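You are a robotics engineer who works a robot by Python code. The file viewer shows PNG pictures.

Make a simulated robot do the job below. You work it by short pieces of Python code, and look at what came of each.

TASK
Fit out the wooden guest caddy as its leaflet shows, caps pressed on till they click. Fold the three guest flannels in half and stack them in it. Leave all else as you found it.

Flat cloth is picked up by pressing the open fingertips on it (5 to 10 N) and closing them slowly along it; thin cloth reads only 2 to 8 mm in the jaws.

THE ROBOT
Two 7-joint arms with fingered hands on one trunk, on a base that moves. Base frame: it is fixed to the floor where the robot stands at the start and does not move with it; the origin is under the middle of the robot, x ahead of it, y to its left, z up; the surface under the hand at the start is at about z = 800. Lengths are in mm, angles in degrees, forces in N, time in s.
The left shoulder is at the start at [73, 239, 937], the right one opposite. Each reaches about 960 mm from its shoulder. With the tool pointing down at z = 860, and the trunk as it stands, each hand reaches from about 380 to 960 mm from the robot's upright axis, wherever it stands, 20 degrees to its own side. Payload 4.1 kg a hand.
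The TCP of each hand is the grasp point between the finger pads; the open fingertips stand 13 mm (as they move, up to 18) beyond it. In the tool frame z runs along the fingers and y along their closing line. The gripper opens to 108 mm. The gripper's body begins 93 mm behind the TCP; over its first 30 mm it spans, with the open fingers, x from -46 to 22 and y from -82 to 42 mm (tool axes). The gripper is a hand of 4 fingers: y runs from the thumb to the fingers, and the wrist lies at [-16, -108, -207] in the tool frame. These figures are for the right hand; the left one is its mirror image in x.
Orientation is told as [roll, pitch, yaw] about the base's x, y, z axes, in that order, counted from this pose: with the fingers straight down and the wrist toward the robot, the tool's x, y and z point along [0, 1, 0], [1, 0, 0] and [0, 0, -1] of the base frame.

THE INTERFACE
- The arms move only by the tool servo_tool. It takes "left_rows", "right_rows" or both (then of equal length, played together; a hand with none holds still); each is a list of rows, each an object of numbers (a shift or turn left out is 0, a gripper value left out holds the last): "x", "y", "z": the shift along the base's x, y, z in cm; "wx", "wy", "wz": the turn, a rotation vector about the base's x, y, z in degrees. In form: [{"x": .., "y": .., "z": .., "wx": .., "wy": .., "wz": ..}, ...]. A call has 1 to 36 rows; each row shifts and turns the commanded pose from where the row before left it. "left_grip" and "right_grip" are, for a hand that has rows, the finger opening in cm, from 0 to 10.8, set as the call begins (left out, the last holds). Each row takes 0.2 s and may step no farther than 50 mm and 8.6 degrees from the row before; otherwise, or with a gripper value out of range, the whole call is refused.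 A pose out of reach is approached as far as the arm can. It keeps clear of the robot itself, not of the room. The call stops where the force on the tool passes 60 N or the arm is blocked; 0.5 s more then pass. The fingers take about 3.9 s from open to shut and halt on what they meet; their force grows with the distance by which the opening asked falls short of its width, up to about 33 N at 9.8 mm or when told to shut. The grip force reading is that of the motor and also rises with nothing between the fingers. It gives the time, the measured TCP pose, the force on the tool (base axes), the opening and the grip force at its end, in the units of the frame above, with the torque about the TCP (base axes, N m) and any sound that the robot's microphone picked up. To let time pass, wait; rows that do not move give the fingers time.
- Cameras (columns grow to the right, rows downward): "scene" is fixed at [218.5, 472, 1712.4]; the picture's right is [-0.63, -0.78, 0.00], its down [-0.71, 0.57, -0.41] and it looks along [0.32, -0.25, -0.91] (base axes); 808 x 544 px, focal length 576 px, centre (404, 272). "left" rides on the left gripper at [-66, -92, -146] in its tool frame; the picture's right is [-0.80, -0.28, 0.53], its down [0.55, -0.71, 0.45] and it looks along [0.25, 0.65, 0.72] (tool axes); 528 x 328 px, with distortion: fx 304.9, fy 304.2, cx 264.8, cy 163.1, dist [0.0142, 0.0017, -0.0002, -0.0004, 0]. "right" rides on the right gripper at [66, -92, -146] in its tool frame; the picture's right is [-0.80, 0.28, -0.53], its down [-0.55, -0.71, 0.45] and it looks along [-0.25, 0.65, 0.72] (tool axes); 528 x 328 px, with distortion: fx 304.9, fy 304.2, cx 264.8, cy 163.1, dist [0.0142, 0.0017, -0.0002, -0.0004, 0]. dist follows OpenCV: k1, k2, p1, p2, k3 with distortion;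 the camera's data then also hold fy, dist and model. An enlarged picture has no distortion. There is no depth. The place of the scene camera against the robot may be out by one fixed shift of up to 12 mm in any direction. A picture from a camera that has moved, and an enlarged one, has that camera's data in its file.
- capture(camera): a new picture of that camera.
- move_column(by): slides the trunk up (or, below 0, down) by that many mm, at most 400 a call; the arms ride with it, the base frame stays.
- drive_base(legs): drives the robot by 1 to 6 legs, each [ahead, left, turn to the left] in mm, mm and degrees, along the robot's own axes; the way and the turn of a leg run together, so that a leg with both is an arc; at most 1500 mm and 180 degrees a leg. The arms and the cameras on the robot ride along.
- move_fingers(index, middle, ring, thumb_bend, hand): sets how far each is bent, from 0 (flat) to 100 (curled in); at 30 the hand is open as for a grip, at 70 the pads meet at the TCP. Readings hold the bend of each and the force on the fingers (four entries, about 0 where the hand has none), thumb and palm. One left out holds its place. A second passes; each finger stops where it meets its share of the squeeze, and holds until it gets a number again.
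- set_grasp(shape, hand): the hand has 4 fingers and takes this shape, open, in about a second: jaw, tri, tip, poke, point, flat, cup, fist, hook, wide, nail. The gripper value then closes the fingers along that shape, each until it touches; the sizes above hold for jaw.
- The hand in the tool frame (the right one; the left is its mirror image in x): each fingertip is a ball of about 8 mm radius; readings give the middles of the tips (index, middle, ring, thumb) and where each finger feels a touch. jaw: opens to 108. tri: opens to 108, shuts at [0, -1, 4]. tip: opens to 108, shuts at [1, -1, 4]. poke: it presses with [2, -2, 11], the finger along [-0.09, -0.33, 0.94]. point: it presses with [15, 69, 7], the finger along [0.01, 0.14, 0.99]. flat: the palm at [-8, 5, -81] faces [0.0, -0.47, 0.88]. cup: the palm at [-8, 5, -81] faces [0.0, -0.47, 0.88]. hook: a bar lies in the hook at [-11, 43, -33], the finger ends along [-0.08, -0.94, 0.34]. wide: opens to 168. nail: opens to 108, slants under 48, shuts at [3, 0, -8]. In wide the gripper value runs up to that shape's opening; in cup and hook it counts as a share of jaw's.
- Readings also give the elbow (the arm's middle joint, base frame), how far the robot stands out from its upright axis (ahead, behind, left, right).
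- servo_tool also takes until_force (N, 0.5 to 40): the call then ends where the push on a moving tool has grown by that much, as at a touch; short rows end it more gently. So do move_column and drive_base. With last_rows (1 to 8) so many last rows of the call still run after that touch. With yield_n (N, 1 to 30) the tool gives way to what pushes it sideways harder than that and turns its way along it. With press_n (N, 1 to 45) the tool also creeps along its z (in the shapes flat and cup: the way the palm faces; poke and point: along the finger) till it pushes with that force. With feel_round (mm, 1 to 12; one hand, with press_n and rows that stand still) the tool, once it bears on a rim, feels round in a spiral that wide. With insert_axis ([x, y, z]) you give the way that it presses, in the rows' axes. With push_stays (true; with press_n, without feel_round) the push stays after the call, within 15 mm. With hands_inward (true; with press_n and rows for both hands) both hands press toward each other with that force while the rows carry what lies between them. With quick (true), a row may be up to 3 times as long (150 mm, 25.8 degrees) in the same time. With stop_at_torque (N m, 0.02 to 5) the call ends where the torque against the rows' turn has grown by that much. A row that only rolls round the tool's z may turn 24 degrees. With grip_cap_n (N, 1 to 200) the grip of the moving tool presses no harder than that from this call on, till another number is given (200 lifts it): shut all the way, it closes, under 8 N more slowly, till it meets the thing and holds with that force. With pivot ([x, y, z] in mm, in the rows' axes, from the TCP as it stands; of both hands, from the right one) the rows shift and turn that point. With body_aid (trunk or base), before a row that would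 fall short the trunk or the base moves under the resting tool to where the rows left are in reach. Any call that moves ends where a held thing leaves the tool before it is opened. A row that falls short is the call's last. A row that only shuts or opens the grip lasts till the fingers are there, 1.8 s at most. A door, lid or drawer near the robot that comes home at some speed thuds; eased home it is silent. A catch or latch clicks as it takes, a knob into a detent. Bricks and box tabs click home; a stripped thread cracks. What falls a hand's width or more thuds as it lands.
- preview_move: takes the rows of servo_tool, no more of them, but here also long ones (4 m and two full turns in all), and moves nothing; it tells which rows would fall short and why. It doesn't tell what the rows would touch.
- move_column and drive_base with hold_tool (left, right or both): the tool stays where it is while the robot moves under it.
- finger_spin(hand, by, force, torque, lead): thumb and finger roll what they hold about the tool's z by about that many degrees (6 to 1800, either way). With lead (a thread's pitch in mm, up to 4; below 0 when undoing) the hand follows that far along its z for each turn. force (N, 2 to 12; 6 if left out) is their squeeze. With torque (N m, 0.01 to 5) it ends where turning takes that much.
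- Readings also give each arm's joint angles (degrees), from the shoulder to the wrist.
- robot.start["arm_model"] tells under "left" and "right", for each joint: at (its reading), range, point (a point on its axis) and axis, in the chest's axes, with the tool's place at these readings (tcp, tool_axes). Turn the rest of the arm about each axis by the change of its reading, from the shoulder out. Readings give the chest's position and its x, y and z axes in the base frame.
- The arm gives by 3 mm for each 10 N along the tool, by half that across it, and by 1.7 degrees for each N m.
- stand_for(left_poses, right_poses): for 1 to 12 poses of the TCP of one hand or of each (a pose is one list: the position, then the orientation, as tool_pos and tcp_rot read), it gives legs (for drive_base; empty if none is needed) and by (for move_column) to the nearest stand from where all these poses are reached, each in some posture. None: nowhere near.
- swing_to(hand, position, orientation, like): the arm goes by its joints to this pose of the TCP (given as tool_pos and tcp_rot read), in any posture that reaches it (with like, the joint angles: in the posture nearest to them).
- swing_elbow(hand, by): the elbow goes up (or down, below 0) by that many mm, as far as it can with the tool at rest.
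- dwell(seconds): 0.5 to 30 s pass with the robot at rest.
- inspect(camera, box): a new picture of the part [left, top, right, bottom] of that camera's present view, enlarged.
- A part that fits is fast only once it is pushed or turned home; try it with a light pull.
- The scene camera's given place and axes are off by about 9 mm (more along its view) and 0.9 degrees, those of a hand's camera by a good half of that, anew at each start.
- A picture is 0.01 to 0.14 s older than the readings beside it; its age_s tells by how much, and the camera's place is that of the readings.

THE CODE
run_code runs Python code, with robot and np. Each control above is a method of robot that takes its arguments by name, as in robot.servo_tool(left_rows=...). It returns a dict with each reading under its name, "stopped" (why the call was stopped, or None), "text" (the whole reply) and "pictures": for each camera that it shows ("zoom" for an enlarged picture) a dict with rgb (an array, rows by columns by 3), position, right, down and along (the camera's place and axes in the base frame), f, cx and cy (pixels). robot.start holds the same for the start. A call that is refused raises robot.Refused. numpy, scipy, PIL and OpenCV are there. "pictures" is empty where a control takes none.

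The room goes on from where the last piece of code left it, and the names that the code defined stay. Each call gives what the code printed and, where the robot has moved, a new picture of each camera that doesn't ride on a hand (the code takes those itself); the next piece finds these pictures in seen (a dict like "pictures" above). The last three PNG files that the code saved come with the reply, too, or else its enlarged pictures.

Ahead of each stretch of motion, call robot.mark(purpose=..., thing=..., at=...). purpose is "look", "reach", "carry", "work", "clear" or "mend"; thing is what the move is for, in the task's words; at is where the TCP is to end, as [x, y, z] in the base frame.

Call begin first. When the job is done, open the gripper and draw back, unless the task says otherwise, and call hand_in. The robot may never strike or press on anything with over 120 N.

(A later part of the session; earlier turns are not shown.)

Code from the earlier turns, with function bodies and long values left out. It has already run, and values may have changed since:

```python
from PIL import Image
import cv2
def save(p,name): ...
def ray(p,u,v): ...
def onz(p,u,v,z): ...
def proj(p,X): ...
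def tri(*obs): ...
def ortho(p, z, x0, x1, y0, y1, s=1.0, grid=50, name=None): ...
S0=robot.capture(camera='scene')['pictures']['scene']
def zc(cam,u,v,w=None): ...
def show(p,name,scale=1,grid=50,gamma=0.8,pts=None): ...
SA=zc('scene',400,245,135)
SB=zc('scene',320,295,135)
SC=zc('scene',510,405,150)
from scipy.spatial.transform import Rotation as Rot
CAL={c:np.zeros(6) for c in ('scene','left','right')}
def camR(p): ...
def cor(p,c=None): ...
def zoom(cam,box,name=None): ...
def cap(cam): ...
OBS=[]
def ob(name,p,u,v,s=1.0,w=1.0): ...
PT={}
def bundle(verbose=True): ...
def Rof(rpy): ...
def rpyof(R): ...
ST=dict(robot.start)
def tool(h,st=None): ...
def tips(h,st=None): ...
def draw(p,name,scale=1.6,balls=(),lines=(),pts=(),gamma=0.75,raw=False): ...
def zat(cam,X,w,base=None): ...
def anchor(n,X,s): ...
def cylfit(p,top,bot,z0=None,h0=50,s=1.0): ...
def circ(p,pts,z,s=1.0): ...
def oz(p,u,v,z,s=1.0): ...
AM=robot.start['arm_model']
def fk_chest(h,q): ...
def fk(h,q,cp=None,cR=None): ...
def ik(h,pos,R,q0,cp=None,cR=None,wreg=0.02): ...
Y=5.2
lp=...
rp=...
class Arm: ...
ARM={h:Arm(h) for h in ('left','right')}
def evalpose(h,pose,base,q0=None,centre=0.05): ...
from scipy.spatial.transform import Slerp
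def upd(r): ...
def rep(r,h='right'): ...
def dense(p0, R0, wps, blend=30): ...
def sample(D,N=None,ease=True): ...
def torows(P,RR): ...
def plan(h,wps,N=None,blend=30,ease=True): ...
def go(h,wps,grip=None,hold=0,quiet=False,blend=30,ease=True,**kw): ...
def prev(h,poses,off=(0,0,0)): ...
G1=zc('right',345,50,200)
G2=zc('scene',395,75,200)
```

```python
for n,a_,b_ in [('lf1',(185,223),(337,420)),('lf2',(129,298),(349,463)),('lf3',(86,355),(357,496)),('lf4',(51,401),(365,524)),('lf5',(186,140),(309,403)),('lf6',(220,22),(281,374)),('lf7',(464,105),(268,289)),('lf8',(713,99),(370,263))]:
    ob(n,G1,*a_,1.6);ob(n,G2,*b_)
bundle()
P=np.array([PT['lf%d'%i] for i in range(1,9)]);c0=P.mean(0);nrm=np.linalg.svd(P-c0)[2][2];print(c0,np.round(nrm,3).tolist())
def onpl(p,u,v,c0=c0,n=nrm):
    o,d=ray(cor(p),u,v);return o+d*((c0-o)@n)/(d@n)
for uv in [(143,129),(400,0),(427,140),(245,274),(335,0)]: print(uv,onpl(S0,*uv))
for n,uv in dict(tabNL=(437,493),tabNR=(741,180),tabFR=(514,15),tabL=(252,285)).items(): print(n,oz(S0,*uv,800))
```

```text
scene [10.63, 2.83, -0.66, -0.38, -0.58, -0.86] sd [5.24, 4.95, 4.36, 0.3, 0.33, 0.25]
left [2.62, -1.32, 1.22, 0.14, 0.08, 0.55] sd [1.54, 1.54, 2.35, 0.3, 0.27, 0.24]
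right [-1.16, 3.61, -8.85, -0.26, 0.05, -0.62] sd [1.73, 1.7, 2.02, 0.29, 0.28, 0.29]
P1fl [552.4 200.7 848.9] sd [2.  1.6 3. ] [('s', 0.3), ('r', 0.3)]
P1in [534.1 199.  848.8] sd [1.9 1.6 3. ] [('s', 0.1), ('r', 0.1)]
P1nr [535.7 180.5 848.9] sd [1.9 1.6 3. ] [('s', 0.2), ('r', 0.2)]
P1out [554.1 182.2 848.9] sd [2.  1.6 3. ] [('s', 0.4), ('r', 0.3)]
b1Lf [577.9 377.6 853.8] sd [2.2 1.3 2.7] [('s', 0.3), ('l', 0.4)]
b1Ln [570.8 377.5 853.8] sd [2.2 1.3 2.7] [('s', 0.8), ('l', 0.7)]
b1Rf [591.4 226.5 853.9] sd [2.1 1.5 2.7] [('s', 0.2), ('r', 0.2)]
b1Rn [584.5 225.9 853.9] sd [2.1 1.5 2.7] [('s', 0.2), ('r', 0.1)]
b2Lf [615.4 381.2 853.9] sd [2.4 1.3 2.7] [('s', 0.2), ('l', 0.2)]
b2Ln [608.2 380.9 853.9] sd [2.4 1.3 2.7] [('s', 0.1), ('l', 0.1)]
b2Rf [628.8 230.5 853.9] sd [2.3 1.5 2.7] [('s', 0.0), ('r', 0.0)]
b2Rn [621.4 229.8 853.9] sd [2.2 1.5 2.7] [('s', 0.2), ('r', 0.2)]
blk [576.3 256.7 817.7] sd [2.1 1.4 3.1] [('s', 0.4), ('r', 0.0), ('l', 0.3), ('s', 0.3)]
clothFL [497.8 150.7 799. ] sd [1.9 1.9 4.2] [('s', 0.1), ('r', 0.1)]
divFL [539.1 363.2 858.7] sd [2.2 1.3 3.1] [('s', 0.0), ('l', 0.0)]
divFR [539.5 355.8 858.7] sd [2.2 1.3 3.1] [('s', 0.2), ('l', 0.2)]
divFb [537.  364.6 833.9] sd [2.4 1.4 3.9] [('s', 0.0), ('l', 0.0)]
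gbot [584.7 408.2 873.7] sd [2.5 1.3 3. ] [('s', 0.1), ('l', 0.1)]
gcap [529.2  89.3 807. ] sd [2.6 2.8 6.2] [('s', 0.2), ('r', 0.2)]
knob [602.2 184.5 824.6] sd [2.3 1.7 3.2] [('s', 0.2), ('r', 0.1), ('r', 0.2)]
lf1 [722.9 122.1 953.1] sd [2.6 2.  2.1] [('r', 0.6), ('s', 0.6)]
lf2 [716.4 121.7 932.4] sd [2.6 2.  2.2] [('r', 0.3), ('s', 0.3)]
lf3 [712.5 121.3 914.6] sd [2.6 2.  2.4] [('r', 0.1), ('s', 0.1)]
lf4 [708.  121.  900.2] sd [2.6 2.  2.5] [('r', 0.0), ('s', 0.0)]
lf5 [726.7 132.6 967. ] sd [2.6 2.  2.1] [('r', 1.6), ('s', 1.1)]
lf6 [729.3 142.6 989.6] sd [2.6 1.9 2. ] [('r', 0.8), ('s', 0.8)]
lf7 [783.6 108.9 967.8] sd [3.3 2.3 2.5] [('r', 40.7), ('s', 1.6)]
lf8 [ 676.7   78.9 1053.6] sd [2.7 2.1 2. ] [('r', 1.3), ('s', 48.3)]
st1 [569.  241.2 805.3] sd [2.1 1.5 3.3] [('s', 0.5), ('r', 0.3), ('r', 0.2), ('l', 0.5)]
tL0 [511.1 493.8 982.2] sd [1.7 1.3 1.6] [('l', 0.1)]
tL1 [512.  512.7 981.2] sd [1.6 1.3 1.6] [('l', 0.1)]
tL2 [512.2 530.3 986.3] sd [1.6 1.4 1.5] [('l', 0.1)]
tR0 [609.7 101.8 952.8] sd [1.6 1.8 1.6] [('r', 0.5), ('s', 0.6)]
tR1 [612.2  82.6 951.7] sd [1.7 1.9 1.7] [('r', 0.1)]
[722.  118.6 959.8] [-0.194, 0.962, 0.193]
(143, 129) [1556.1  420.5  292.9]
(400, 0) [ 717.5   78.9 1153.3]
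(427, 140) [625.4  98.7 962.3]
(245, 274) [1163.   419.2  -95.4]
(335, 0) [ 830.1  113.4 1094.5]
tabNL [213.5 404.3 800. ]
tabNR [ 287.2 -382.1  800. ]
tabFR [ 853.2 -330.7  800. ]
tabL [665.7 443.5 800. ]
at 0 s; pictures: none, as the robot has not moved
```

```python
OBS[:]=[o for o in OBS if o[0] not in ('lf7','lf8','lf5','lf6')]
for n in ('lf7','lf8','lf5','lf6'): PT.pop(n)
bundle()
P=np.array([PT['lf%d'%i] for i in range(1,5)]);c0=P.mean(0);up=P[0]-P[3];side=np.array([-np.sin(np.radians(5)),np.cos(np.radians(5)),0]);nrm=np.cross(up,side);nrm/=np.linalg.norm(nrm);print(up,np.degrees(np.arctan2(up[0],up[2])))
for uv in [(143,129),(400,0),(427,140),(245,274),(335,0)]: print(uv,onpl(S0,*uv,c0,nrm))
```

```text
scene [5.79, 6.07, -6.8, -0.16, -0.22, -1.06] sd [4.98, 5.02, 3.96, 0.31, 0.31, 0.23]
left [1.16, -0.78, -0.29, 0.1, 0.27, 0.31] sd [1.51, 1.51, 2.31, 0.3, 0.27, 0.23]
right [0.32, 5.56, -10.24, -0.1, 0.06, -0.24] sd [1.59, 1.64, 2.03, 0.28, 0.28, 0.26]
P1fl [551.9 199.8 850.5] sd [2.  1.3 3. ] [('s', 0.2), ('r', 0.1)]
P1in [533.4 198.  850.5] sd [1.9 1.3 3. ] [('s', 0.2), ('r', 0.2)]
P1nr [535.  179.6 850.6] sd [2.  1.3 3. ] [('s', 0.1), ('r', 0.1)]
P1out [553.5 181.3 850.5] sd [2.  1.3 3. ] [('s', 0.1), ('r', 0.1)]
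b1Lf [577.4 377.7 854.7] sd [2.2 1.1 2.7] [('s', 0.3), ('l', 0.3)]
b1Ln [570.2 377.5 854.6] sd [2.2 1.2 2.7] [('s', 0.7), ('l', 0.6)]
b1Rf [591.4 225.6 854.8] sd [2.1 1.2 2.7] [('s', 0.2), ('r', 0.2)]
b1Rn [584.5 225.  854.7] sd [2.1 1.2 2.7] [('s', 0.1), ('r', 0.1)]
b2Lf [614.9 381.4 854.7] sd [2.4 1.2 2.7] [('s', 0.2), ('l', 0.2)]
b2Ln [607.6 381.  854.7] sd [2.4 1.2 2.7] [('s', 0.1), ('l', 0.1)]
b2Rf [629.1 229.7 854.7] sd [2.3 1.2 2.7] [('s', 0.1), ('r', 0.1)]
b2Rn [621.6 229.  854.7] sd [2.3 1.2 2.7] [('s', 0.2), ('r', 0.2)]
blk [576.1 256.  818.8] sd [2.2 1.2 3.2] [('s', 0.3), ('r', 0.3), ('l', 0.2), ('s', 0.3)]
clothFL [496.5 150.1 803.4] sd [2.  1.6 4.2] [('s', 0.4), ('r', 0.3)]
divFL [538.1 363.3 860.4] sd [2.3 1.2 3.2] [('s', 0.0), ('l', 0.0)]
divFR [538.5 355.9 860.4] sd [2.3 1.2 3.2] [('s', 0.3), ('l', 0.2)]
divFb [535.9 364.6 835.6] sd [2.5 1.3 3.9] [('s', 0.0), ('l', 0.0)]
gbot [583.9 408.5 874.7] sd [2.6 1.2 3. ] [('s', 0.2), ('l', 0.2)]
gcap [526.1  90.5 816.5] sd [2.5 2.4 6. ] [('s', 0.3), ('r', 0.2)]
knob [601.8 183.5 826.1] sd [2.3 1.4 3.3] [('s', 0.1), ('r', 0.2), ('r', 0.1)]
lf1 [726.1 119.8 952.2] sd [2.6 1.6 2.1] [('r', 0.2), ('s', 0.2)]
lf2 [719.5 119.4 931.3] sd [2.6 1.6 2.2] [('r', 0.1), ('s', 0.1)]
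lf3 [715.4 118.9 913.4] sd [2.6 1.6 2.4] [('r', 0.0), ('s', 0.0)]
lf4 [710.7 118.7 899. ] sd [2.6 1.7 2.5] [('r', 0.0), ('s', 0.0)]
st1 [568.7 240.5 806.6] sd [2.1 1.2 3.3] [('s', 0.4), ('r', 0.2), ('r', 0.1), ('l', 0.4)]
tL0 [510.8 494.8 982.4] sd [1.6 1.2 1.6] [('l', 0.1)]
tL1 [511.7 513.8 981.3] sd [1.6 1.2 1.5] [('l', 0.0)]
tL2 [511.7 531.4 986.5] sd [1.6 1.3 1.5] [('l', 0.0)]
tR0 [611.7  99.2 951.3] sd [1.7 1.4 1.6] [('r', 0.4), ('s', 0.4)]
tR1 [611.8  80.5 951.9] sd [1.7 1.5 1.6] [('r', 0.1)]
[15.5  1.1 53.2] 16.195161423946843
(143, 129) [ 752.5  450.3 1141.5]
(400, 0) [ 775.2   36.2 1095.1]
(427, 140) [699.   32.4 833.1]
(245, 274) [666.5 443.7 845.3]
(335, 0) [ 781.2  143.2 1147.6]
at 0 s; pictures: none, as the robot has not moved
```

```python
def prevq(h,poses,off=(0,0,0)):
    t,R=tool(h);P=[t]+[np.array(p[:3],float)+off for p in poses];RR=Rot.from_matrix(np.array([R]+[Rof(p[3:]) for p in poses]))
    r=robot.preview_move(**{h+'_rows':torows(np.array(P),RR)});return r['text'].split('\n')[0][:150]
A_=[[581,301,900,0,0,Y],[581,301,842,0,0,Y],[581,301,915,0,0,Y],[235,250,915,0,0,Y],[235,250,848,0,0,Y],[235,250,915,0,0,Y],[660,300,900,0,0,Y],[660,300,842,0,0,Y],[660,300,915,0,0,Y],[396,176,915,0,0,Y-90],[396,176,848,0,0,Y-90]]
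B_=[[707,-54,920,0,0,0],[707,-54,865,0,0,0],[489,395,950,0,0,0],[489,395,880,0,0,0],[792,-30,920,0,0,0],[792,-30,850,0,0,0],[422,389,950,0,0,-70],[422,389,865,0,0,-70],[584,408,920,0,0,0],[584,408,850,0,0,0],[263,375,900,0,0,Y],[263,375,840,0,0,Y]]
for off in [(85,-100,-80),(85,-140,-80),(75,-140,-120),(85,-170,-60),(70,-170,-100)]:
    print(off,'\n ',prevq('right',A_,off),'\n ',prevq('right',B_,off))
```

```text
(85, -100, -80) 
  every row is in reach 
  right hand would fall short: row 7, 8, 9, 10, 11, 12 (row 7: the arm would meet the robot's body; short by 130.0 mm and 16.0 degrees; another posture 
(85, -140, -80) 
  every row is in reach 
  right hand would fall short: row 7, 8, 9 (row 7: the arm would meet the robot's body; short by 83.0 mm and 10.0 degrees; another posture of the arm re
(75, -140, -120) 
  every row is in reach 
  right hand would fall short: row 7, 8, 9 (row 7: the arm would meet the robot's body; short by 83.0 mm and 10.0 degrees; another posture of the arm re
(85, -170, -60) 
  every row is in reach 
  right hand would fall short: row 7, 8, 9 (row 7: the arm would meet the robot's body; short by 59.0 mm and 7.0 degrees; another posture of the arm rea
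(70, -170, -100) 
  every row is in reach 
  right hand would fall short: row 7, 8, 9 (row 7: the arm would meet the robot's body; short by 47.0 mm and 6.0 degrees; another posture of the arm rea
at 0 s; pictures: scene
```

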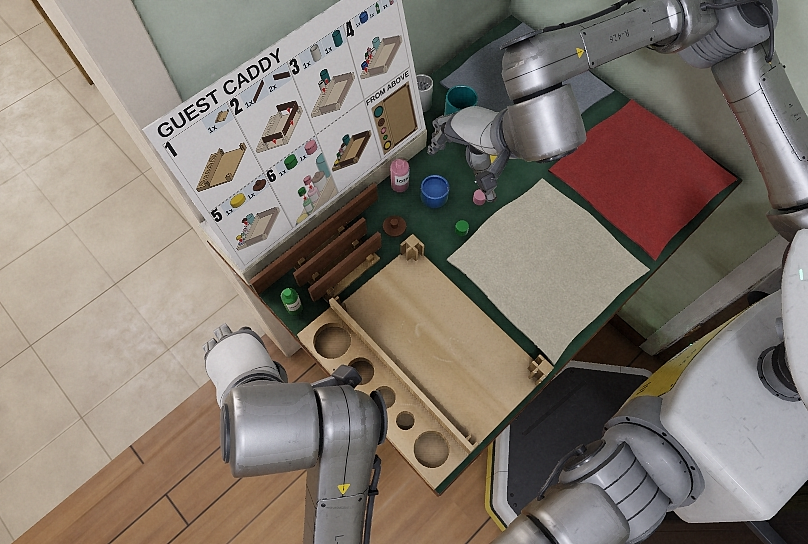

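```python
robot.mark(purpose='reach',thing='short side board of the caddy',at=[581,301,842])
r=upd(robot.move_column(by=80));rep(r,'both')
r=upd(robot.drive_base(legs=[[-85,140,0]]));rep(r,'both');print(r['robot x, y, heading'],r['chest position'])
R1=cap('right');L1=cap('left');save(R1,'r.png');save(L1,'l.png')
```

```text
t=1.5 stop=None 
 left pos [449.9, 503.7, 1064.7] rot [0.0, 0.4, 0.0] F [0.9, -1.9, 1.3] T [0.35, 0.13, 0.17] open 107.5 gf 0.0 ff [0.0, 0.1, 0.0, 0.1, 0.0, 0.0]
   tips [[-8.6, 60.6, 4.5], [10.5, 62.6, 4.3], [28.3, 62.1, -0.4], [8.0, -61.6, 1.9]] q [8.3, 89.5, 38.4, 122.4, 93.6, -99.0, 34.3] elbow [112.0, 621.0, 1038.0]
 right pos [550.2, 89.2, 1035.6] rot [-0.1, 0.1, 0.1] F [-0.3, -1.9, -1.1] T [0.51, -0.14, 0.06] open 107.8 gf 0.0 ff [0.0, 0.0, 0.1, 0.0, 0.0, 0.0]
   tips [[9.3, 60.9, 4.5], [-10.2, 62.2, 4.1], [-28.6, 62.5, 0.6], [-8.3, -60.9, 2.1]] q [113.0, 33.7, -68.6, 90.6, -100.4, 93.7, -99.5] elbow [431.0, -261.0, 1220.0] 
  []
t=3.6 stop=None 
 left pos [365.3, 642.8, 1066.1] rot [0.0, 0.4, 0.0] F [1.2, 0.9, 0.3] T [-0.18, 0.11, -0.17] open 107.5 gf 0.1 ff [0.0, 0.1, 0.0, 0.1, 0.0, 0.0]
   tips [[-8.6, 60.6, 4.5], [10.5, 62.6, 4.3], [28.3, 62.1, -0.4], [8.0, -61.6, 1.9]] q [8.4, 89.6, 38.5, 122.3, 93.7, -99.1, 34.3] elbow [28.1, 761.0, 1039.0]
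 right pos [465.8, 227.9, 1036.5] rot [-0.1, 0.1, 0.0] F [0.0, 0.0, -0.1] T [0.28, -0.12, -0.06] open 107.8 gf 0.0 ff [0.0, 0.0, 0.1, 0.1, 0.0, 0.0]
   tips [[9.3, 60.9, 4.5], [-10.2, 62.2, 4.1], [-28.6, 62.5, 0.6], [-8.3, -60.9, 2.1]] q [113.0, 33.7, -68.6, 90.6, -100.3, 93.7, -99.5] elbow [347.0, -121.0, 1220.0] 
  []
[-89.0, 143.4, -0.1] [-80.8, 141.7, 1016.9]
at 4 s; pictures: scene, r.png, l.png
```

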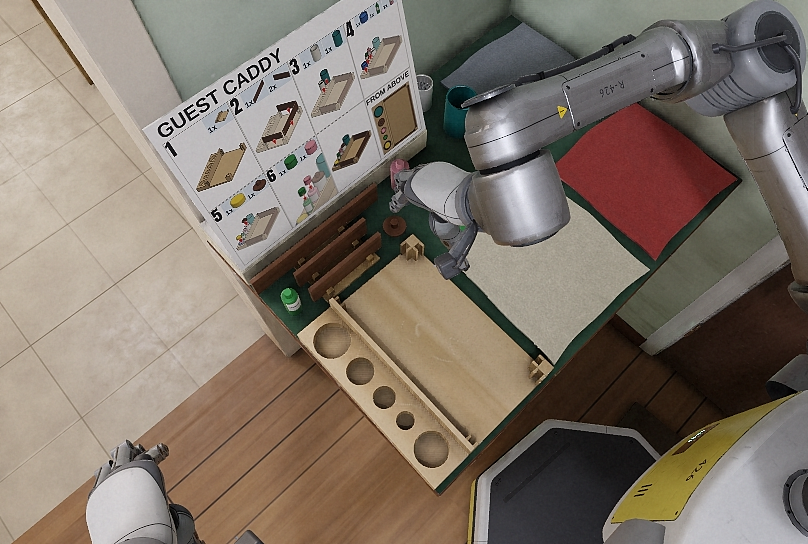

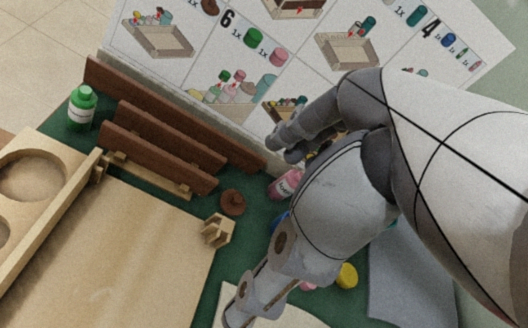

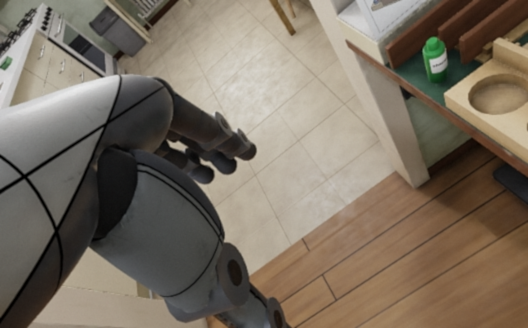

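```python
def drawpts(p,name,scale=1.6,names=None,**kw):
    draw(p,name,scale,pts=[PT[n] for n in (names or PT) if not n.startswith('t')],**kw)
H1=zc('right',100,130,130);drawpts(H1,'a.png')
H2=zc('right',215,200,130);drawpts(H2,'b.png')
H3=zc('right',70,205,140);drawpts(H3,'c.png')
```

```text
at 4 s; pictures: a.png, b.png, c.png
```

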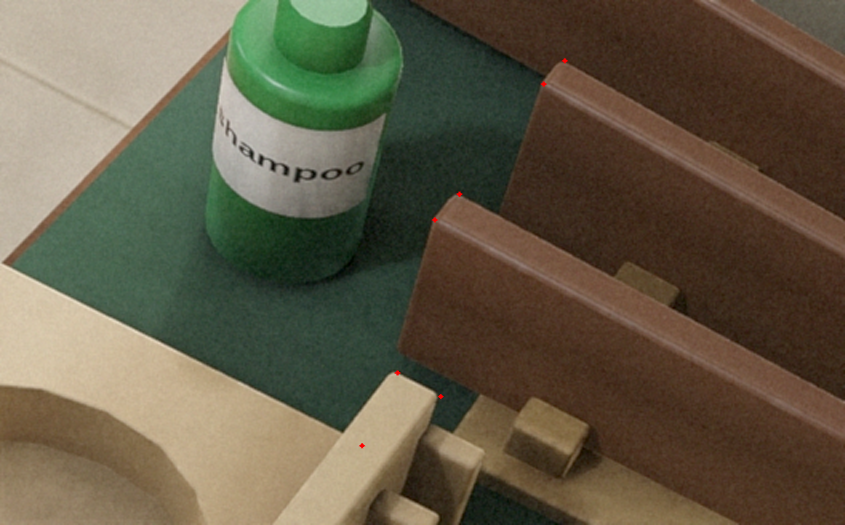

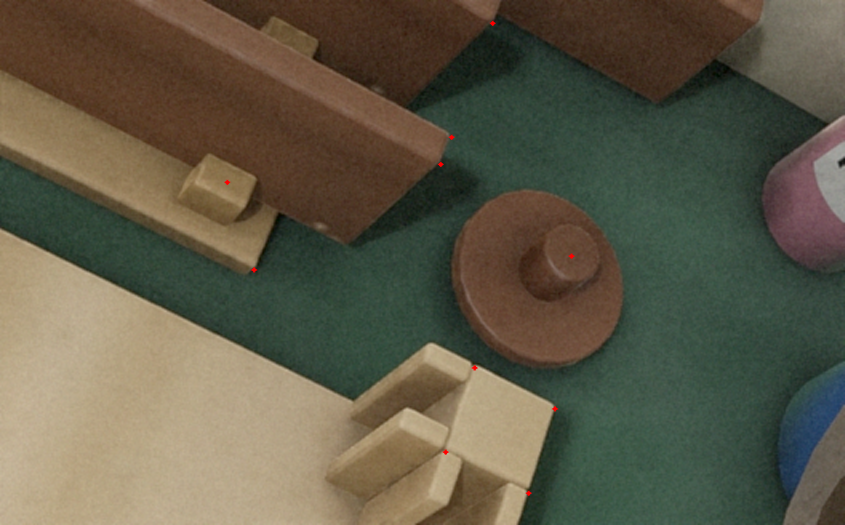

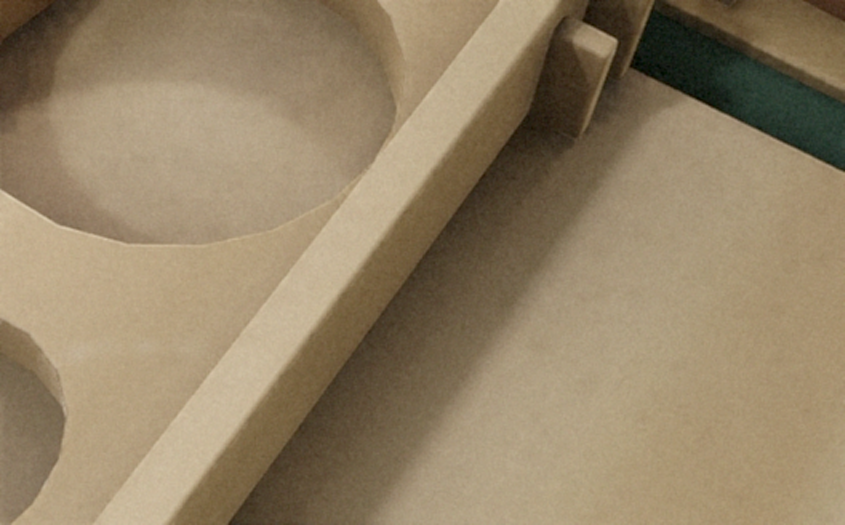

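```python
k=1.6
for n,uv in dict(b1Lf=(459,194),b1Ln=(434,220),b2Lf=(564,60),b2Ln=(542,86),divFL=(396,370),divFR=(438,393)).items(): ob(n,H1,*uv,k)
for n,uv in dict(b1Rf=(450,135),b1Rn=(438,162),knob=(570,253),P1fl=(472,364),P1out=(555,405),P1nr=(528,490),P1in=(444,450),blk=(225,179),st1=(253,267)).items(): ob(n,H2,*uv,k)
bundle(False);print({c:np.round(v,2).tolist() for c,v in CAL.items()})
b1=np.mean([PT[n] for n in('b1Lf','b1Ln','b1Rf','b1Rn')],0);d=(PT['b1Lf']+PT['b1Ln']-PT['b1Rf']-PT['b1Rn'])/2
print(b1,np.degrees(np.arctan2(-d[0],d[1])),np.linalg.norm(d))
r=go('right',[([b1[0],b1[1],920],[0,0,5.2],20),([b1[0],b1[1],880],None,10)],grip=18,hold=2)
R2=cap('right');drawpts(R2,'r.png',balls=[(X,8) for X in tips('right')])
```

```text
{'scene': [6.54, 7.72, -7.01, -0.07, -0.28, -0.95], 'left': [0.78, -0.99, 0.55, 0.1, 0.34, 0.33], 'right': [-0.24, 5.45, -10.84, -0.18, 0.17, -0.11]}
[581.  301.6 854.5] 5.256109997249957 152.78888630098382
t=7.9 stop=None 
 right pos [580.2, 301.1, 880.9] rot [0.0, 0.0, 5.1] F [0.1, -0.7, -2.3] T [0.47, -0.13, 0.08] open 17.0 gf 0.0 ff [0.0, 0.1, 0.0, 0.0, 0.0, 0.0]
   tips [[8.9, 17.0, 4.4], [-10.6, 16.5, 3.3], [-26.6, 18.3, 0.1], [0.2, -17.8, 2.8]] q [101.8, 18.6, -76.8, 68.7, -112.2, 75.7, -110.3] elbow [381.0, -47.0, 1118.0] 
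  ['left_mean force: [1.41, -1.92, -0.33]', 'right_mean force: [0.8, -0.94, -1.51]', "right joints allow a turn about the tool's z of: [60.0, -40.0]"]
at 8 s; pictures: scene, r.png
```

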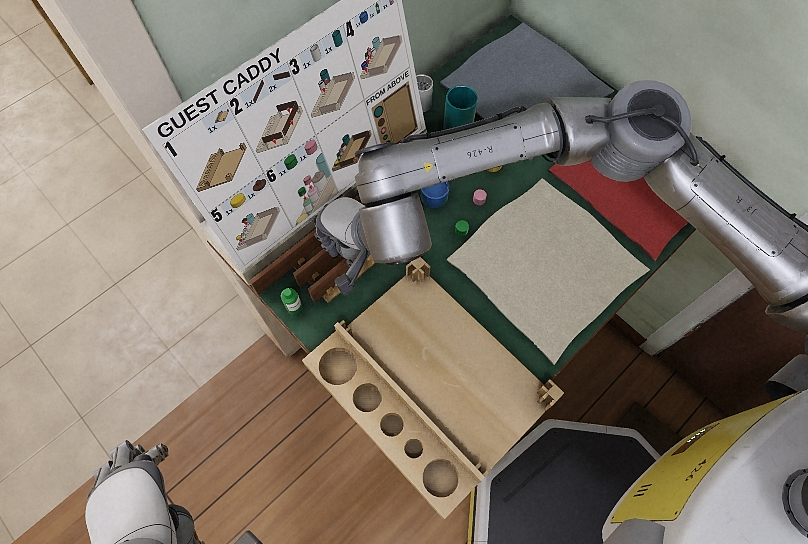

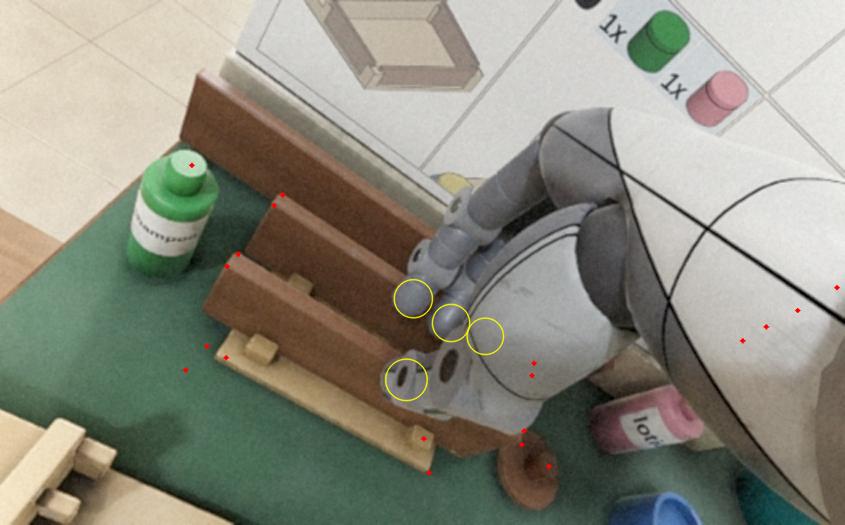

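```python
print(ST['text'])
S1=cap('scene')
ortho(cor(S1),835,150,650,100,480,2.0,name='o.png')
SA2=zc('scene',385,285,150);show(SA2,'a.png')
SC2=zc('scene',515,435,170);show(SC2,'c.png')
```

```text
clock: 7.9
left_tool_pos: [365.0, 643.4, 1066.0]
left_tcp_rot: [0.0, 0.4, 0.0]
left_force: [1.1, -1.9, -0.3]
left_mean force: [1.41, -1.92, -0.33]
left_ft_torque: [0.18, 0.12, 0.05]
left_opening: 107.5
left_gripper_force: 0.2
left_shape: jaw
left_bend: [30.0, 30.0, 30.0, 30.0]
left_finger forces: [0.0, 0.0, 0.0, 0.1, 0.0, 0.0]
left_fingertips: [[-8.6, 60.6, 4.5], [10.5, 62.6, 4.3], [28.3, 62.1, -0.4], [8.0, -61.6, 1.9]]
left_joint angles: [8.4, 89.6, 38.6, 122.3, 93.7, -99.2, 34.3]
left_elbow: [28.1, 761.0, 1039.0]
right_tool_pos: [580.2, 301.1, 880.9]
right_tcp_rot: [0.0, 0.0, 5.1]
right_force: [0.1, -0.7, -2.3]
right_mean force: [0.8, -0.94, -1.51]
right_ft_torque: [0.47, -0.13, 0.08]
right_opening: 17.0
right_gripper_force: 0.0
right_shape: jaw
right_bend: [63.0, 64.0, 63.0, 64.0]
right_finger forces: [0.0, 0.1, 0.0, 0.0, 0.0, 0.0]
right_fingertips: [[8.9, 17.0, 4.4], [-10.6, 16.5, 3.3], [-26.6, 18.3, 0.1], [0.2, -17.8, 2.8]]
right_joint angles: [101.8, 18.6, -76.8, 68.7, -112.2, 75.7, -110.3]
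right_elbow: [381.0, -47.0, 1118.0]
right joints allow a turn about the tool's z of: [60.0, -40.0]
trunk travel left (down, up): [-524.0, 416.0]
robot x, y, heading: [-88.9, 143.4, -0.1]
stands out: [720.0, 290.0, 700.0, 300.0]
chest position: [-80.6, 142.3, 1016.9]
chest axes: [[1.0, -0.0004, -0.0036], [0.0004, 1.0, -0.0026], [0.0036, 0.0025, 1.0]]
at 8 s; pictures: o.png, a.png, c.png
```

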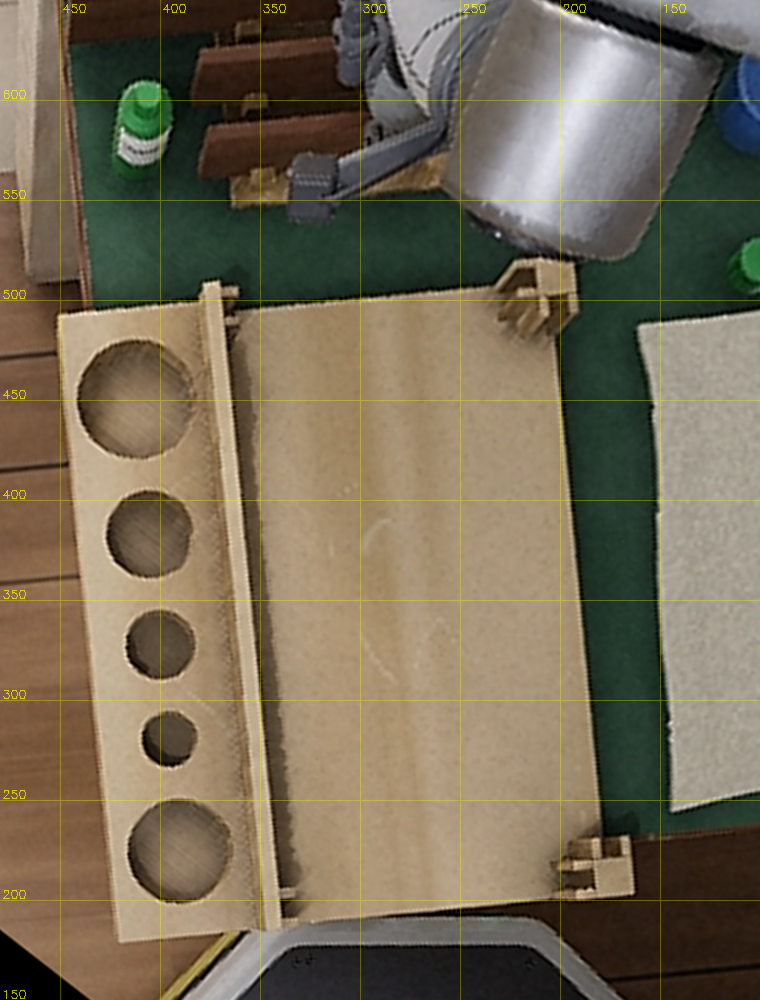

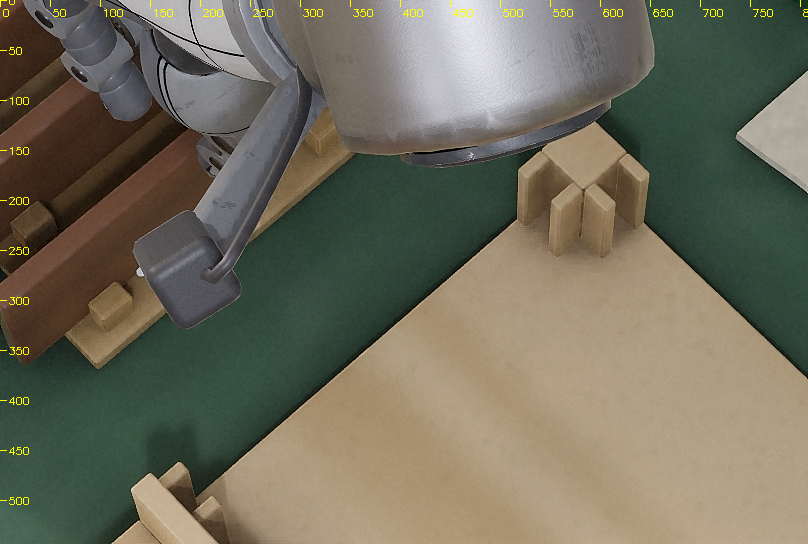

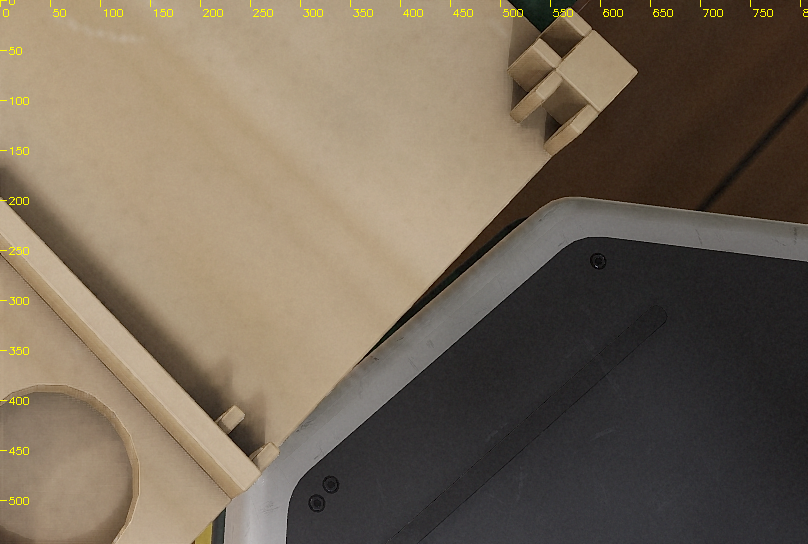

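```python
def ortho2(p,c,z,half=25,s=8,yaw=0,grid=5,gamma=0.75,lines=(),label=''):
    # view from above, centred on c, up = local +x, left = local +y
    q=cor(p);a=np.arange(half,-half,-1/s)-0.5/s;Yl,Xl=np.meshgrid(a,a)
    cs,sn=np.cos(np.radians(yaw)),np.sin(np.radians(yaw))
    P=np.stack([c[0]+cs*Xl-sn*Yl,c[1]+sn*Xl+cs*Yl,np.full_like(Xl,z)],-1)
    uv=proj(q,P).astype(np.float32)
    im=cv2.remap(p['rgb'],uv[...,0],uv[...,1],cv2.INTER_CUBIC);im=((im/255.)**gamma*255).astype(np.uint8).copy()
    ov=im.copy()
    if grid:
      for g in range(-int(half//grid)*grid,int(half)+1,grid):
        r=int(round((half-g)*s-.5));col=(255,0,0) if g==0 else (255,255,0)
        cv2.line(ov,(0,r),(im.shape[1],r),col,1);cv2.line(ov,(r,0),(r,im.shape[0]),col,1)
        if g%(2*grid)==0:
            cv2.putText(im,str(g),(2,r-2),0,0.35,(255,255,0),1);cv2.putText(im,str(g),(r+2,10),0,0.35,(255,255,0),1)
    im=cv2.addWeighted(im,0.75,ov,0.25,0)
    for L in lines:
        L=np.array(L,float)[:,:2]-np.array(c[:2]);xl=L@[cs,sn];yl=L@[-sn,cs]
        cv2.polylines(im,[(np.stack([(half-yl)*s-.5,(half-xl)*s-.5],1)*16).astype(np.int32)],False,(0,255,255),1,cv2.LINE_AA,4)
    if label: cv2.putText(im,label,(20,im.shape[0]-8),0,0.5,(255,255,255),1)
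    return im
def mosaic(ims,name,cols=2):
    while len(ims)%cols: ims.append(np.zeros_like(ims[0]))
    Image.fromarray(np.vstack([np.hstack(ims[i:i+cols]) for i in range(0,len(ims),cols)])).save(name)
ZP=np.mean([PT[n][2] for n in('P1in','P1out','P1fl','P1nr')]);print(ZP,PT['P1in'],PT['P1out'],PT['divFR'],PT['divFb'],PT['clothFL'])
C0=np.array([*PT['P1in'][:2],5.25])
def cw(C,x,y,z=0):
    a=np.radians(C[2]);return np.array([C[0]+np.cos(a)*x-np.sin(a)*y,C[1]+np.sin(a)*x+np.cos(a)*y,z])
def cl(C,X):
    a=np.radians(C[2]);d=np.array(X[:2])-C[:2];return np.array([d@[np.cos(a),np.sin(a)],d@[-np.sin(a),np.cos(a)]])
mosaic([ortho2(SB,cw(C0,9,152),ZP,yaw=C0[2],label='9,152'),ortho2(SA,cw(C0,0,0),ZP,yaw=C0[2],label='0,0'),ortho2(SC,cw(C0,-288,152),ZP,yaw=C0[2],label='-288,152'),ortho2(SC,cw(C0,-278,0),ZP,yaw=C0[2],label='-278,0')],'o.png')
```

```text
850.7051709426361 [533.2 198.4 850.7] [553.3 181.5 850.7] [538.3 356.3 861.2] [535.9 364.9 836.1] [496.2 150.5 803.8]
at 8 s; pictures: o.png
```

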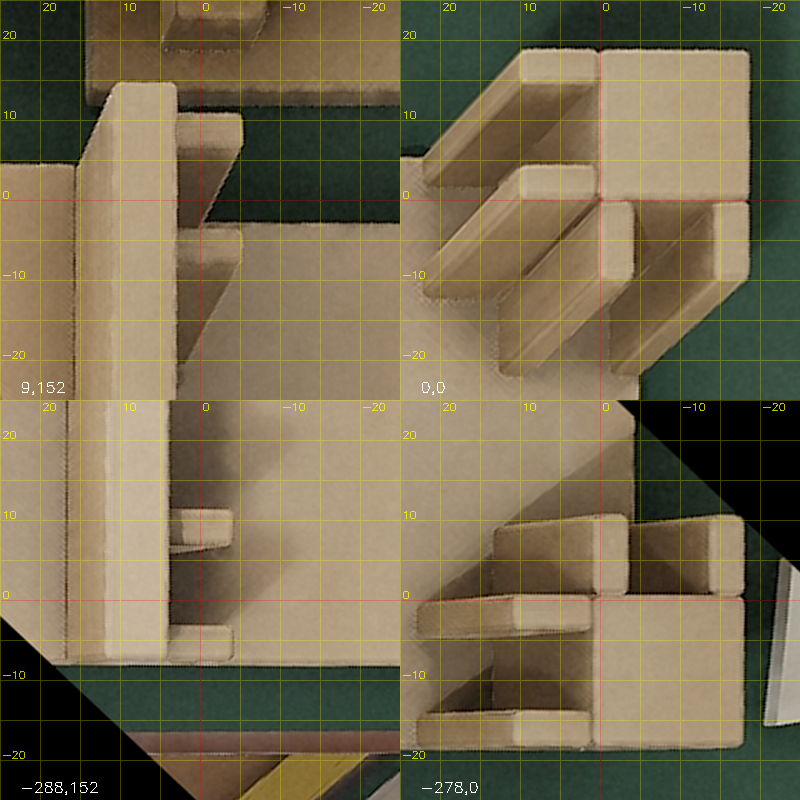

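```python
def rect(x0,x1,y0,y1): return [(x0,y0),(x1,y0),(x1,y1),(x0,y1),(x0,y0)]
XF,XN,YL,WD=9.35,-286.9,-9.35,156.9
MODEL=[rect(0,18.7,-18.7,0),rect(-296.25,-277.55,-18.7,0)]
for xs in (XF,XN):
    for sg in (-1,1):
        for y0 in (0,WD-10): MODEL.append(rect(xs+sg*5.2,xs+sg*9.35,y0,y0+10))
for sg in (-1,1):
    for x0 in (-10,-277.55): MODEL.append(rect(x0,x0+10,YL+sg*5.2,YL+sg*9.35))
def mlines(C,z=None): return [[cw(C,x,y,ZP if z is None else z) for x,y in L] for L in MODEL]
a1=oz(SA2,583,188,ZP);a2=oz(SC2,558,68,ZP);d=a1-a2
C1=np.array([a1[0],a1[1],np.degrees(np.arctan2(d[1],d[0]))]);print(C1,np.linalg.norm(d))
def cadview(C,name='o.png',pics=None,extra=()):
    ims=[]
    for i,(x,y) in enumerate([(9,152),(0,0),(-288,152),(-278,0)]):
        p=pics[i] if pics else zat('scene',cw(C,x,y,ZP),135,base=S0)
        ims.append(ortho2(p,cw(C,x,y),ZP,yaw=C[2],lines=mlines(C)+list(extra),grid=0,label='%d,%d'%(x,y)))
    mosaic(ims,name)
cadview(C1)
```

```text
[496.3 215.    5.6] 278.7499237668057
at 8 s; pictures: o.png
```

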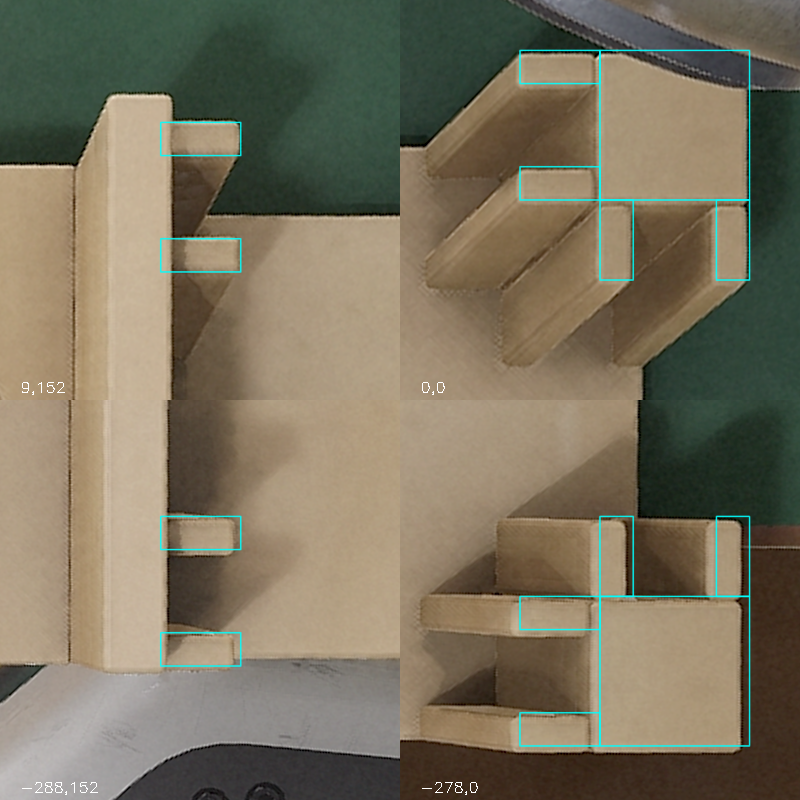

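```python
C1=np.array([*cw(C1,-0.3,0.3)[:2],5.5])
J1=zc('right',140,140,140);drawpts(J1,'a.png')
J2=zc('right',300,275,140);drawpts(J2,'b.png',balls=[(X,8) for X in tips('right')])
J3=zc('right',70,280,140);draw(J3,'c.png',lines=mlines(C1))
```

```text
at 8 s; pictures: a.png, b.png, c.png
```

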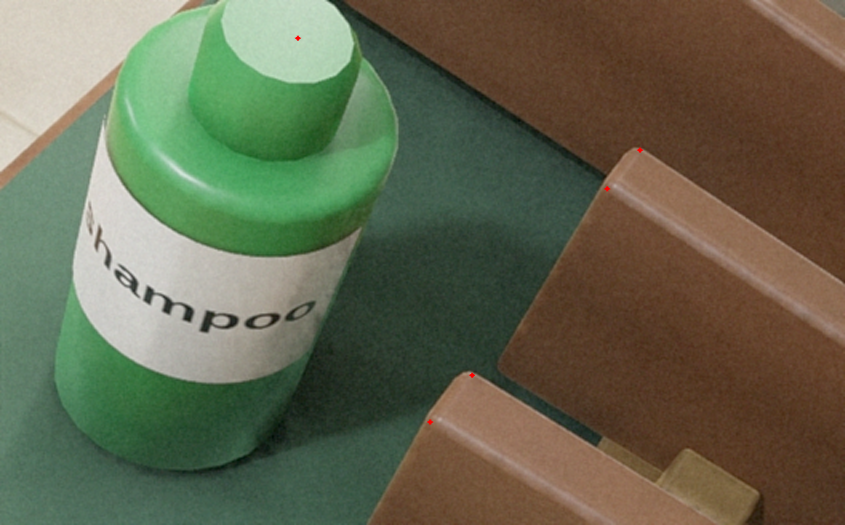

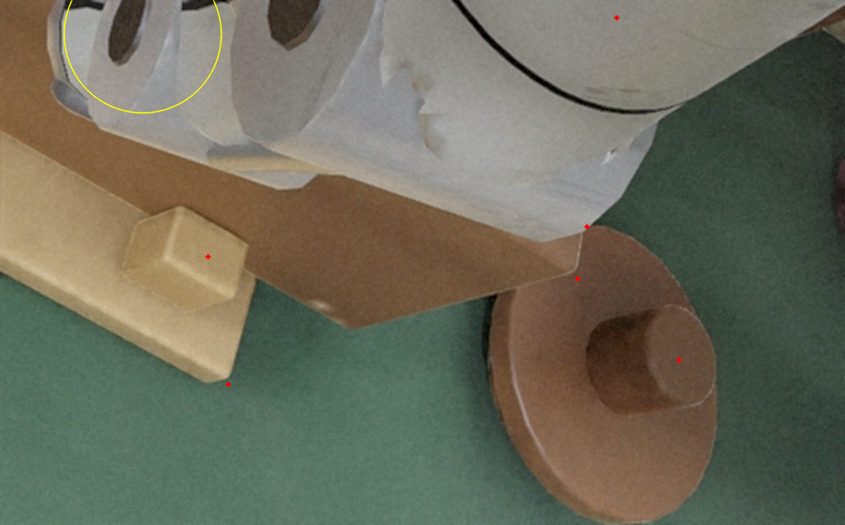

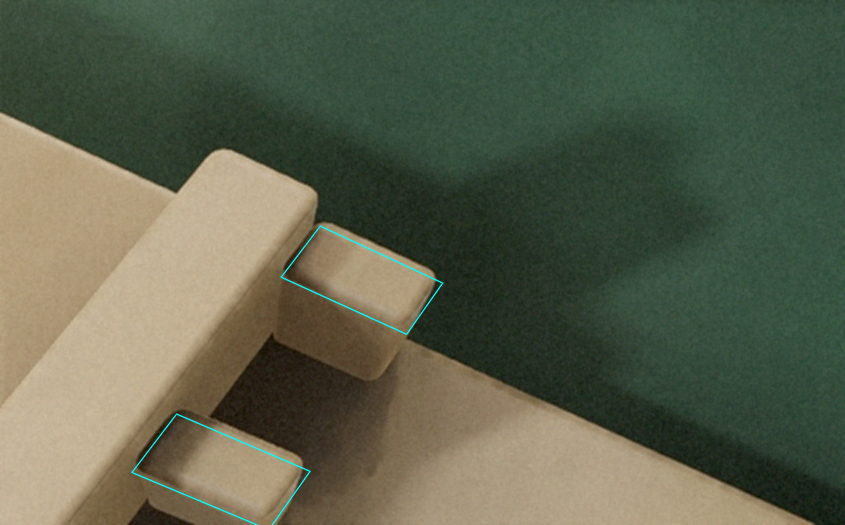

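```python
for n,uv in dict(gbot=(288,32),b2Lf=(638,146),b2Ln=(606,186),b1Lf=(470,370),b1Ln=(429,419)).items(): ob(n,J1,*uv,k)
for n,uv in dict(knob=(681,356),blk=(206,253),st1=(228,379),b1Rn=(577,273)).items(): ob(n,J2,*uv,k)
bundle(False);print({c:np.round(v,2).tolist() for c,v in CAL.items()})
b1=np.mean([PT[n] for n in('b1Lf','b1Ln','b1Rf','b1Rn')],0);print(b1)
r=go('right',[([b1[0],b1[1],843],[0,0,5.25],10)],until_force=8)
r=go('right',[],grip=0,hold=4,grip_cap_n=22) if False else upd(robot.servo_tool(right_rows=[dict(x=0)]*4,right_grip=0,grip_cap_n=22));rep(r)
R2=cap('right');drawpts(R2,'r.png',balls=[(X,8) for X in tips('right')])
```

```text
{'scene': [7.77, 8.8, -7.8, -0.02, -0.36, -0.88], 'left': [0.68, -0.85, 0.64, 0.12, 0.3, 0.35], 'right': [-0.03, 5.97, -10.78, -0.11, 0.13, 0.0]}
[581.3 301.8 854.2]
t=9.9 stop=None 
 right pos [580.4, 301.3, 843.4] rot [0.0, 0.0, 5.1] F [-1.1, 0.6, 0.5] T [0.03, -0.12, -0.13] open 17.0 gf 0.2 ff [0.0, 0.1, 0.1, 0.0, 0.1, 0.1]
   tips [[8.9, 17.0, 4.4], [-10.6, 16.5, 3.3], [-26.6, 18.3, 0.1], [0.2, -17.8, 2.8]] q [99.4, 17.6, -78.8, 69.3, -114.5, 73.6, -108.1] elbow [384.0, -45.0, 1098.0] 
  ["right joints allow a turn about the tool's z of: [60.0, -40.0]"]
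t=12.1 stop=None 
 right pos [581.0, 301.5, 843.2] rot [-0.1, 0.0, 5.5] F [0.5, 0.7, 0.4] T [0.05, -0.01, -0.02] open 2.9 gf 22.3 ff [11.4, 4.8, 4.1, 0.1, 20.6, 0.0]
   tips [[7.6, 8.9, 3.9], [-9.7, 9.1, 3.7], [-28.3, 8.1, 1.0], [1.5, -9.8, 3.4]] q [99.3, 17.6, -78.7, 69.1, -114.4, 73.4, -108.6] elbow [384.0, -45.0, 1098.0] 
  ['left_mean force: [1.39, -1.94, -0.31]', 'right_mean force: [-0.12, 0.81, 0.61]', 'right_touch: [[9.1, 3.6, 3.9], [-10.2, 2.9, 4.0], [-28.0, 3.6, 0.4], [0.6, -3.7, 2.8]]', "right joints allow a turn about the tool's z of: [60.0, -40.0]"]
at 12 s; pictures: scene, r.png
```

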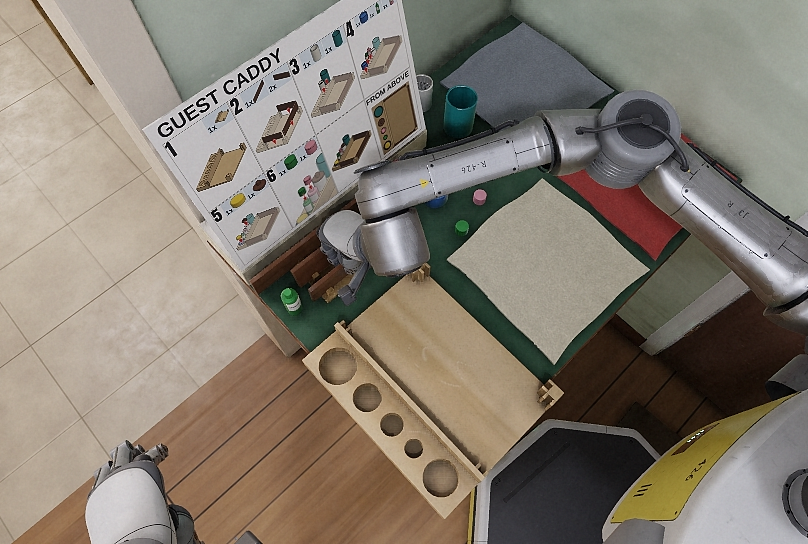

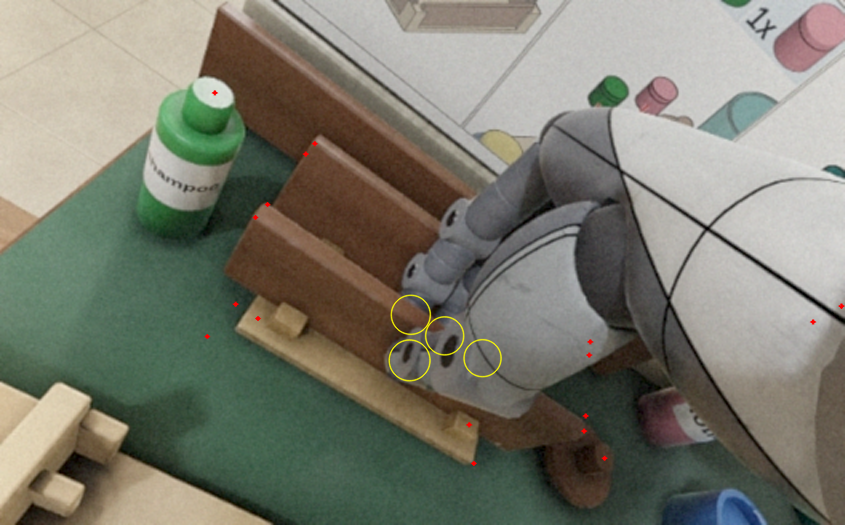

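```python
tg=cw(C1,XF,WD/2);print(tg)
robot.mark(purpose='carry',thing='short side board of the caddy',at=[tg[0],tg[1],850])
t,_=tool('right')
r=go('right',[([t[0],t[1],908],None,14,20),([tg[0],tg[1],906],[0,0,C1[2]],20)],hold=1)
def boardlines(c,yaw,ztop,L=153.5,T=8,H=49.5):
    C=np.array([c[0],c[1],yaw]);out=[[cw(C,x,y,z) for x,y in rect(-T/2,T/2,-L/2,L/2)] for z in (ztop,ztop-H)]
    return out+[[a,b] for a,b in zip(out[0][:4],out[1][:4])]
t,R=tool('right');BL=boardlines(t,ST['right_tcp_rot'][2],t[2]+11)
K1=zc('right',140,190,230);draw(K1,'a.png',lines=BL+mlines(C1))
K2=zc('right',320,260,200);draw(K2,'b.png',lines=BL+mlines(C1))
K3=zat('scene',t,200,S0);draw(K3,'c.png',1.2,lines=BL+mlines(C1))
```

```text
[497.8 294.3   0. ]
t=15.2 stop=None 
 right pos [497.8, 294.0, 906.9] rot [-0.1, 0.0, 5.3] F [0.5, 1.2, -2.5] T [0.1, 0.01, -0.15] open 3.2 gf 22.1 ff [12.5, 4.9, 2.8, 0.0, 20.3, 0.0]
   tips [[8.1, 9.7, 3.7], [-9.7, 9.1, 3.7], [-28.1, 7.2, -0.1], [1.6, -9.0, 3.0]] q [105.0, 22.6, -75.1, 85.2, -110.8, 83.2, -98.9] elbow [376.0, -65.0, 1147.0] 
  ['right_touch: [[8.6, 5.5, 3.3], [-10.1, 2.9, 3.4], [-26.7, 0.9, 0.2], [-0.4, -3.9, 3.2]]', "right joints allow a turn about the tool's z of: [80.0, -50.0]"]
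at 15 s; pictures: scene, a.png, b.png, c.png
```

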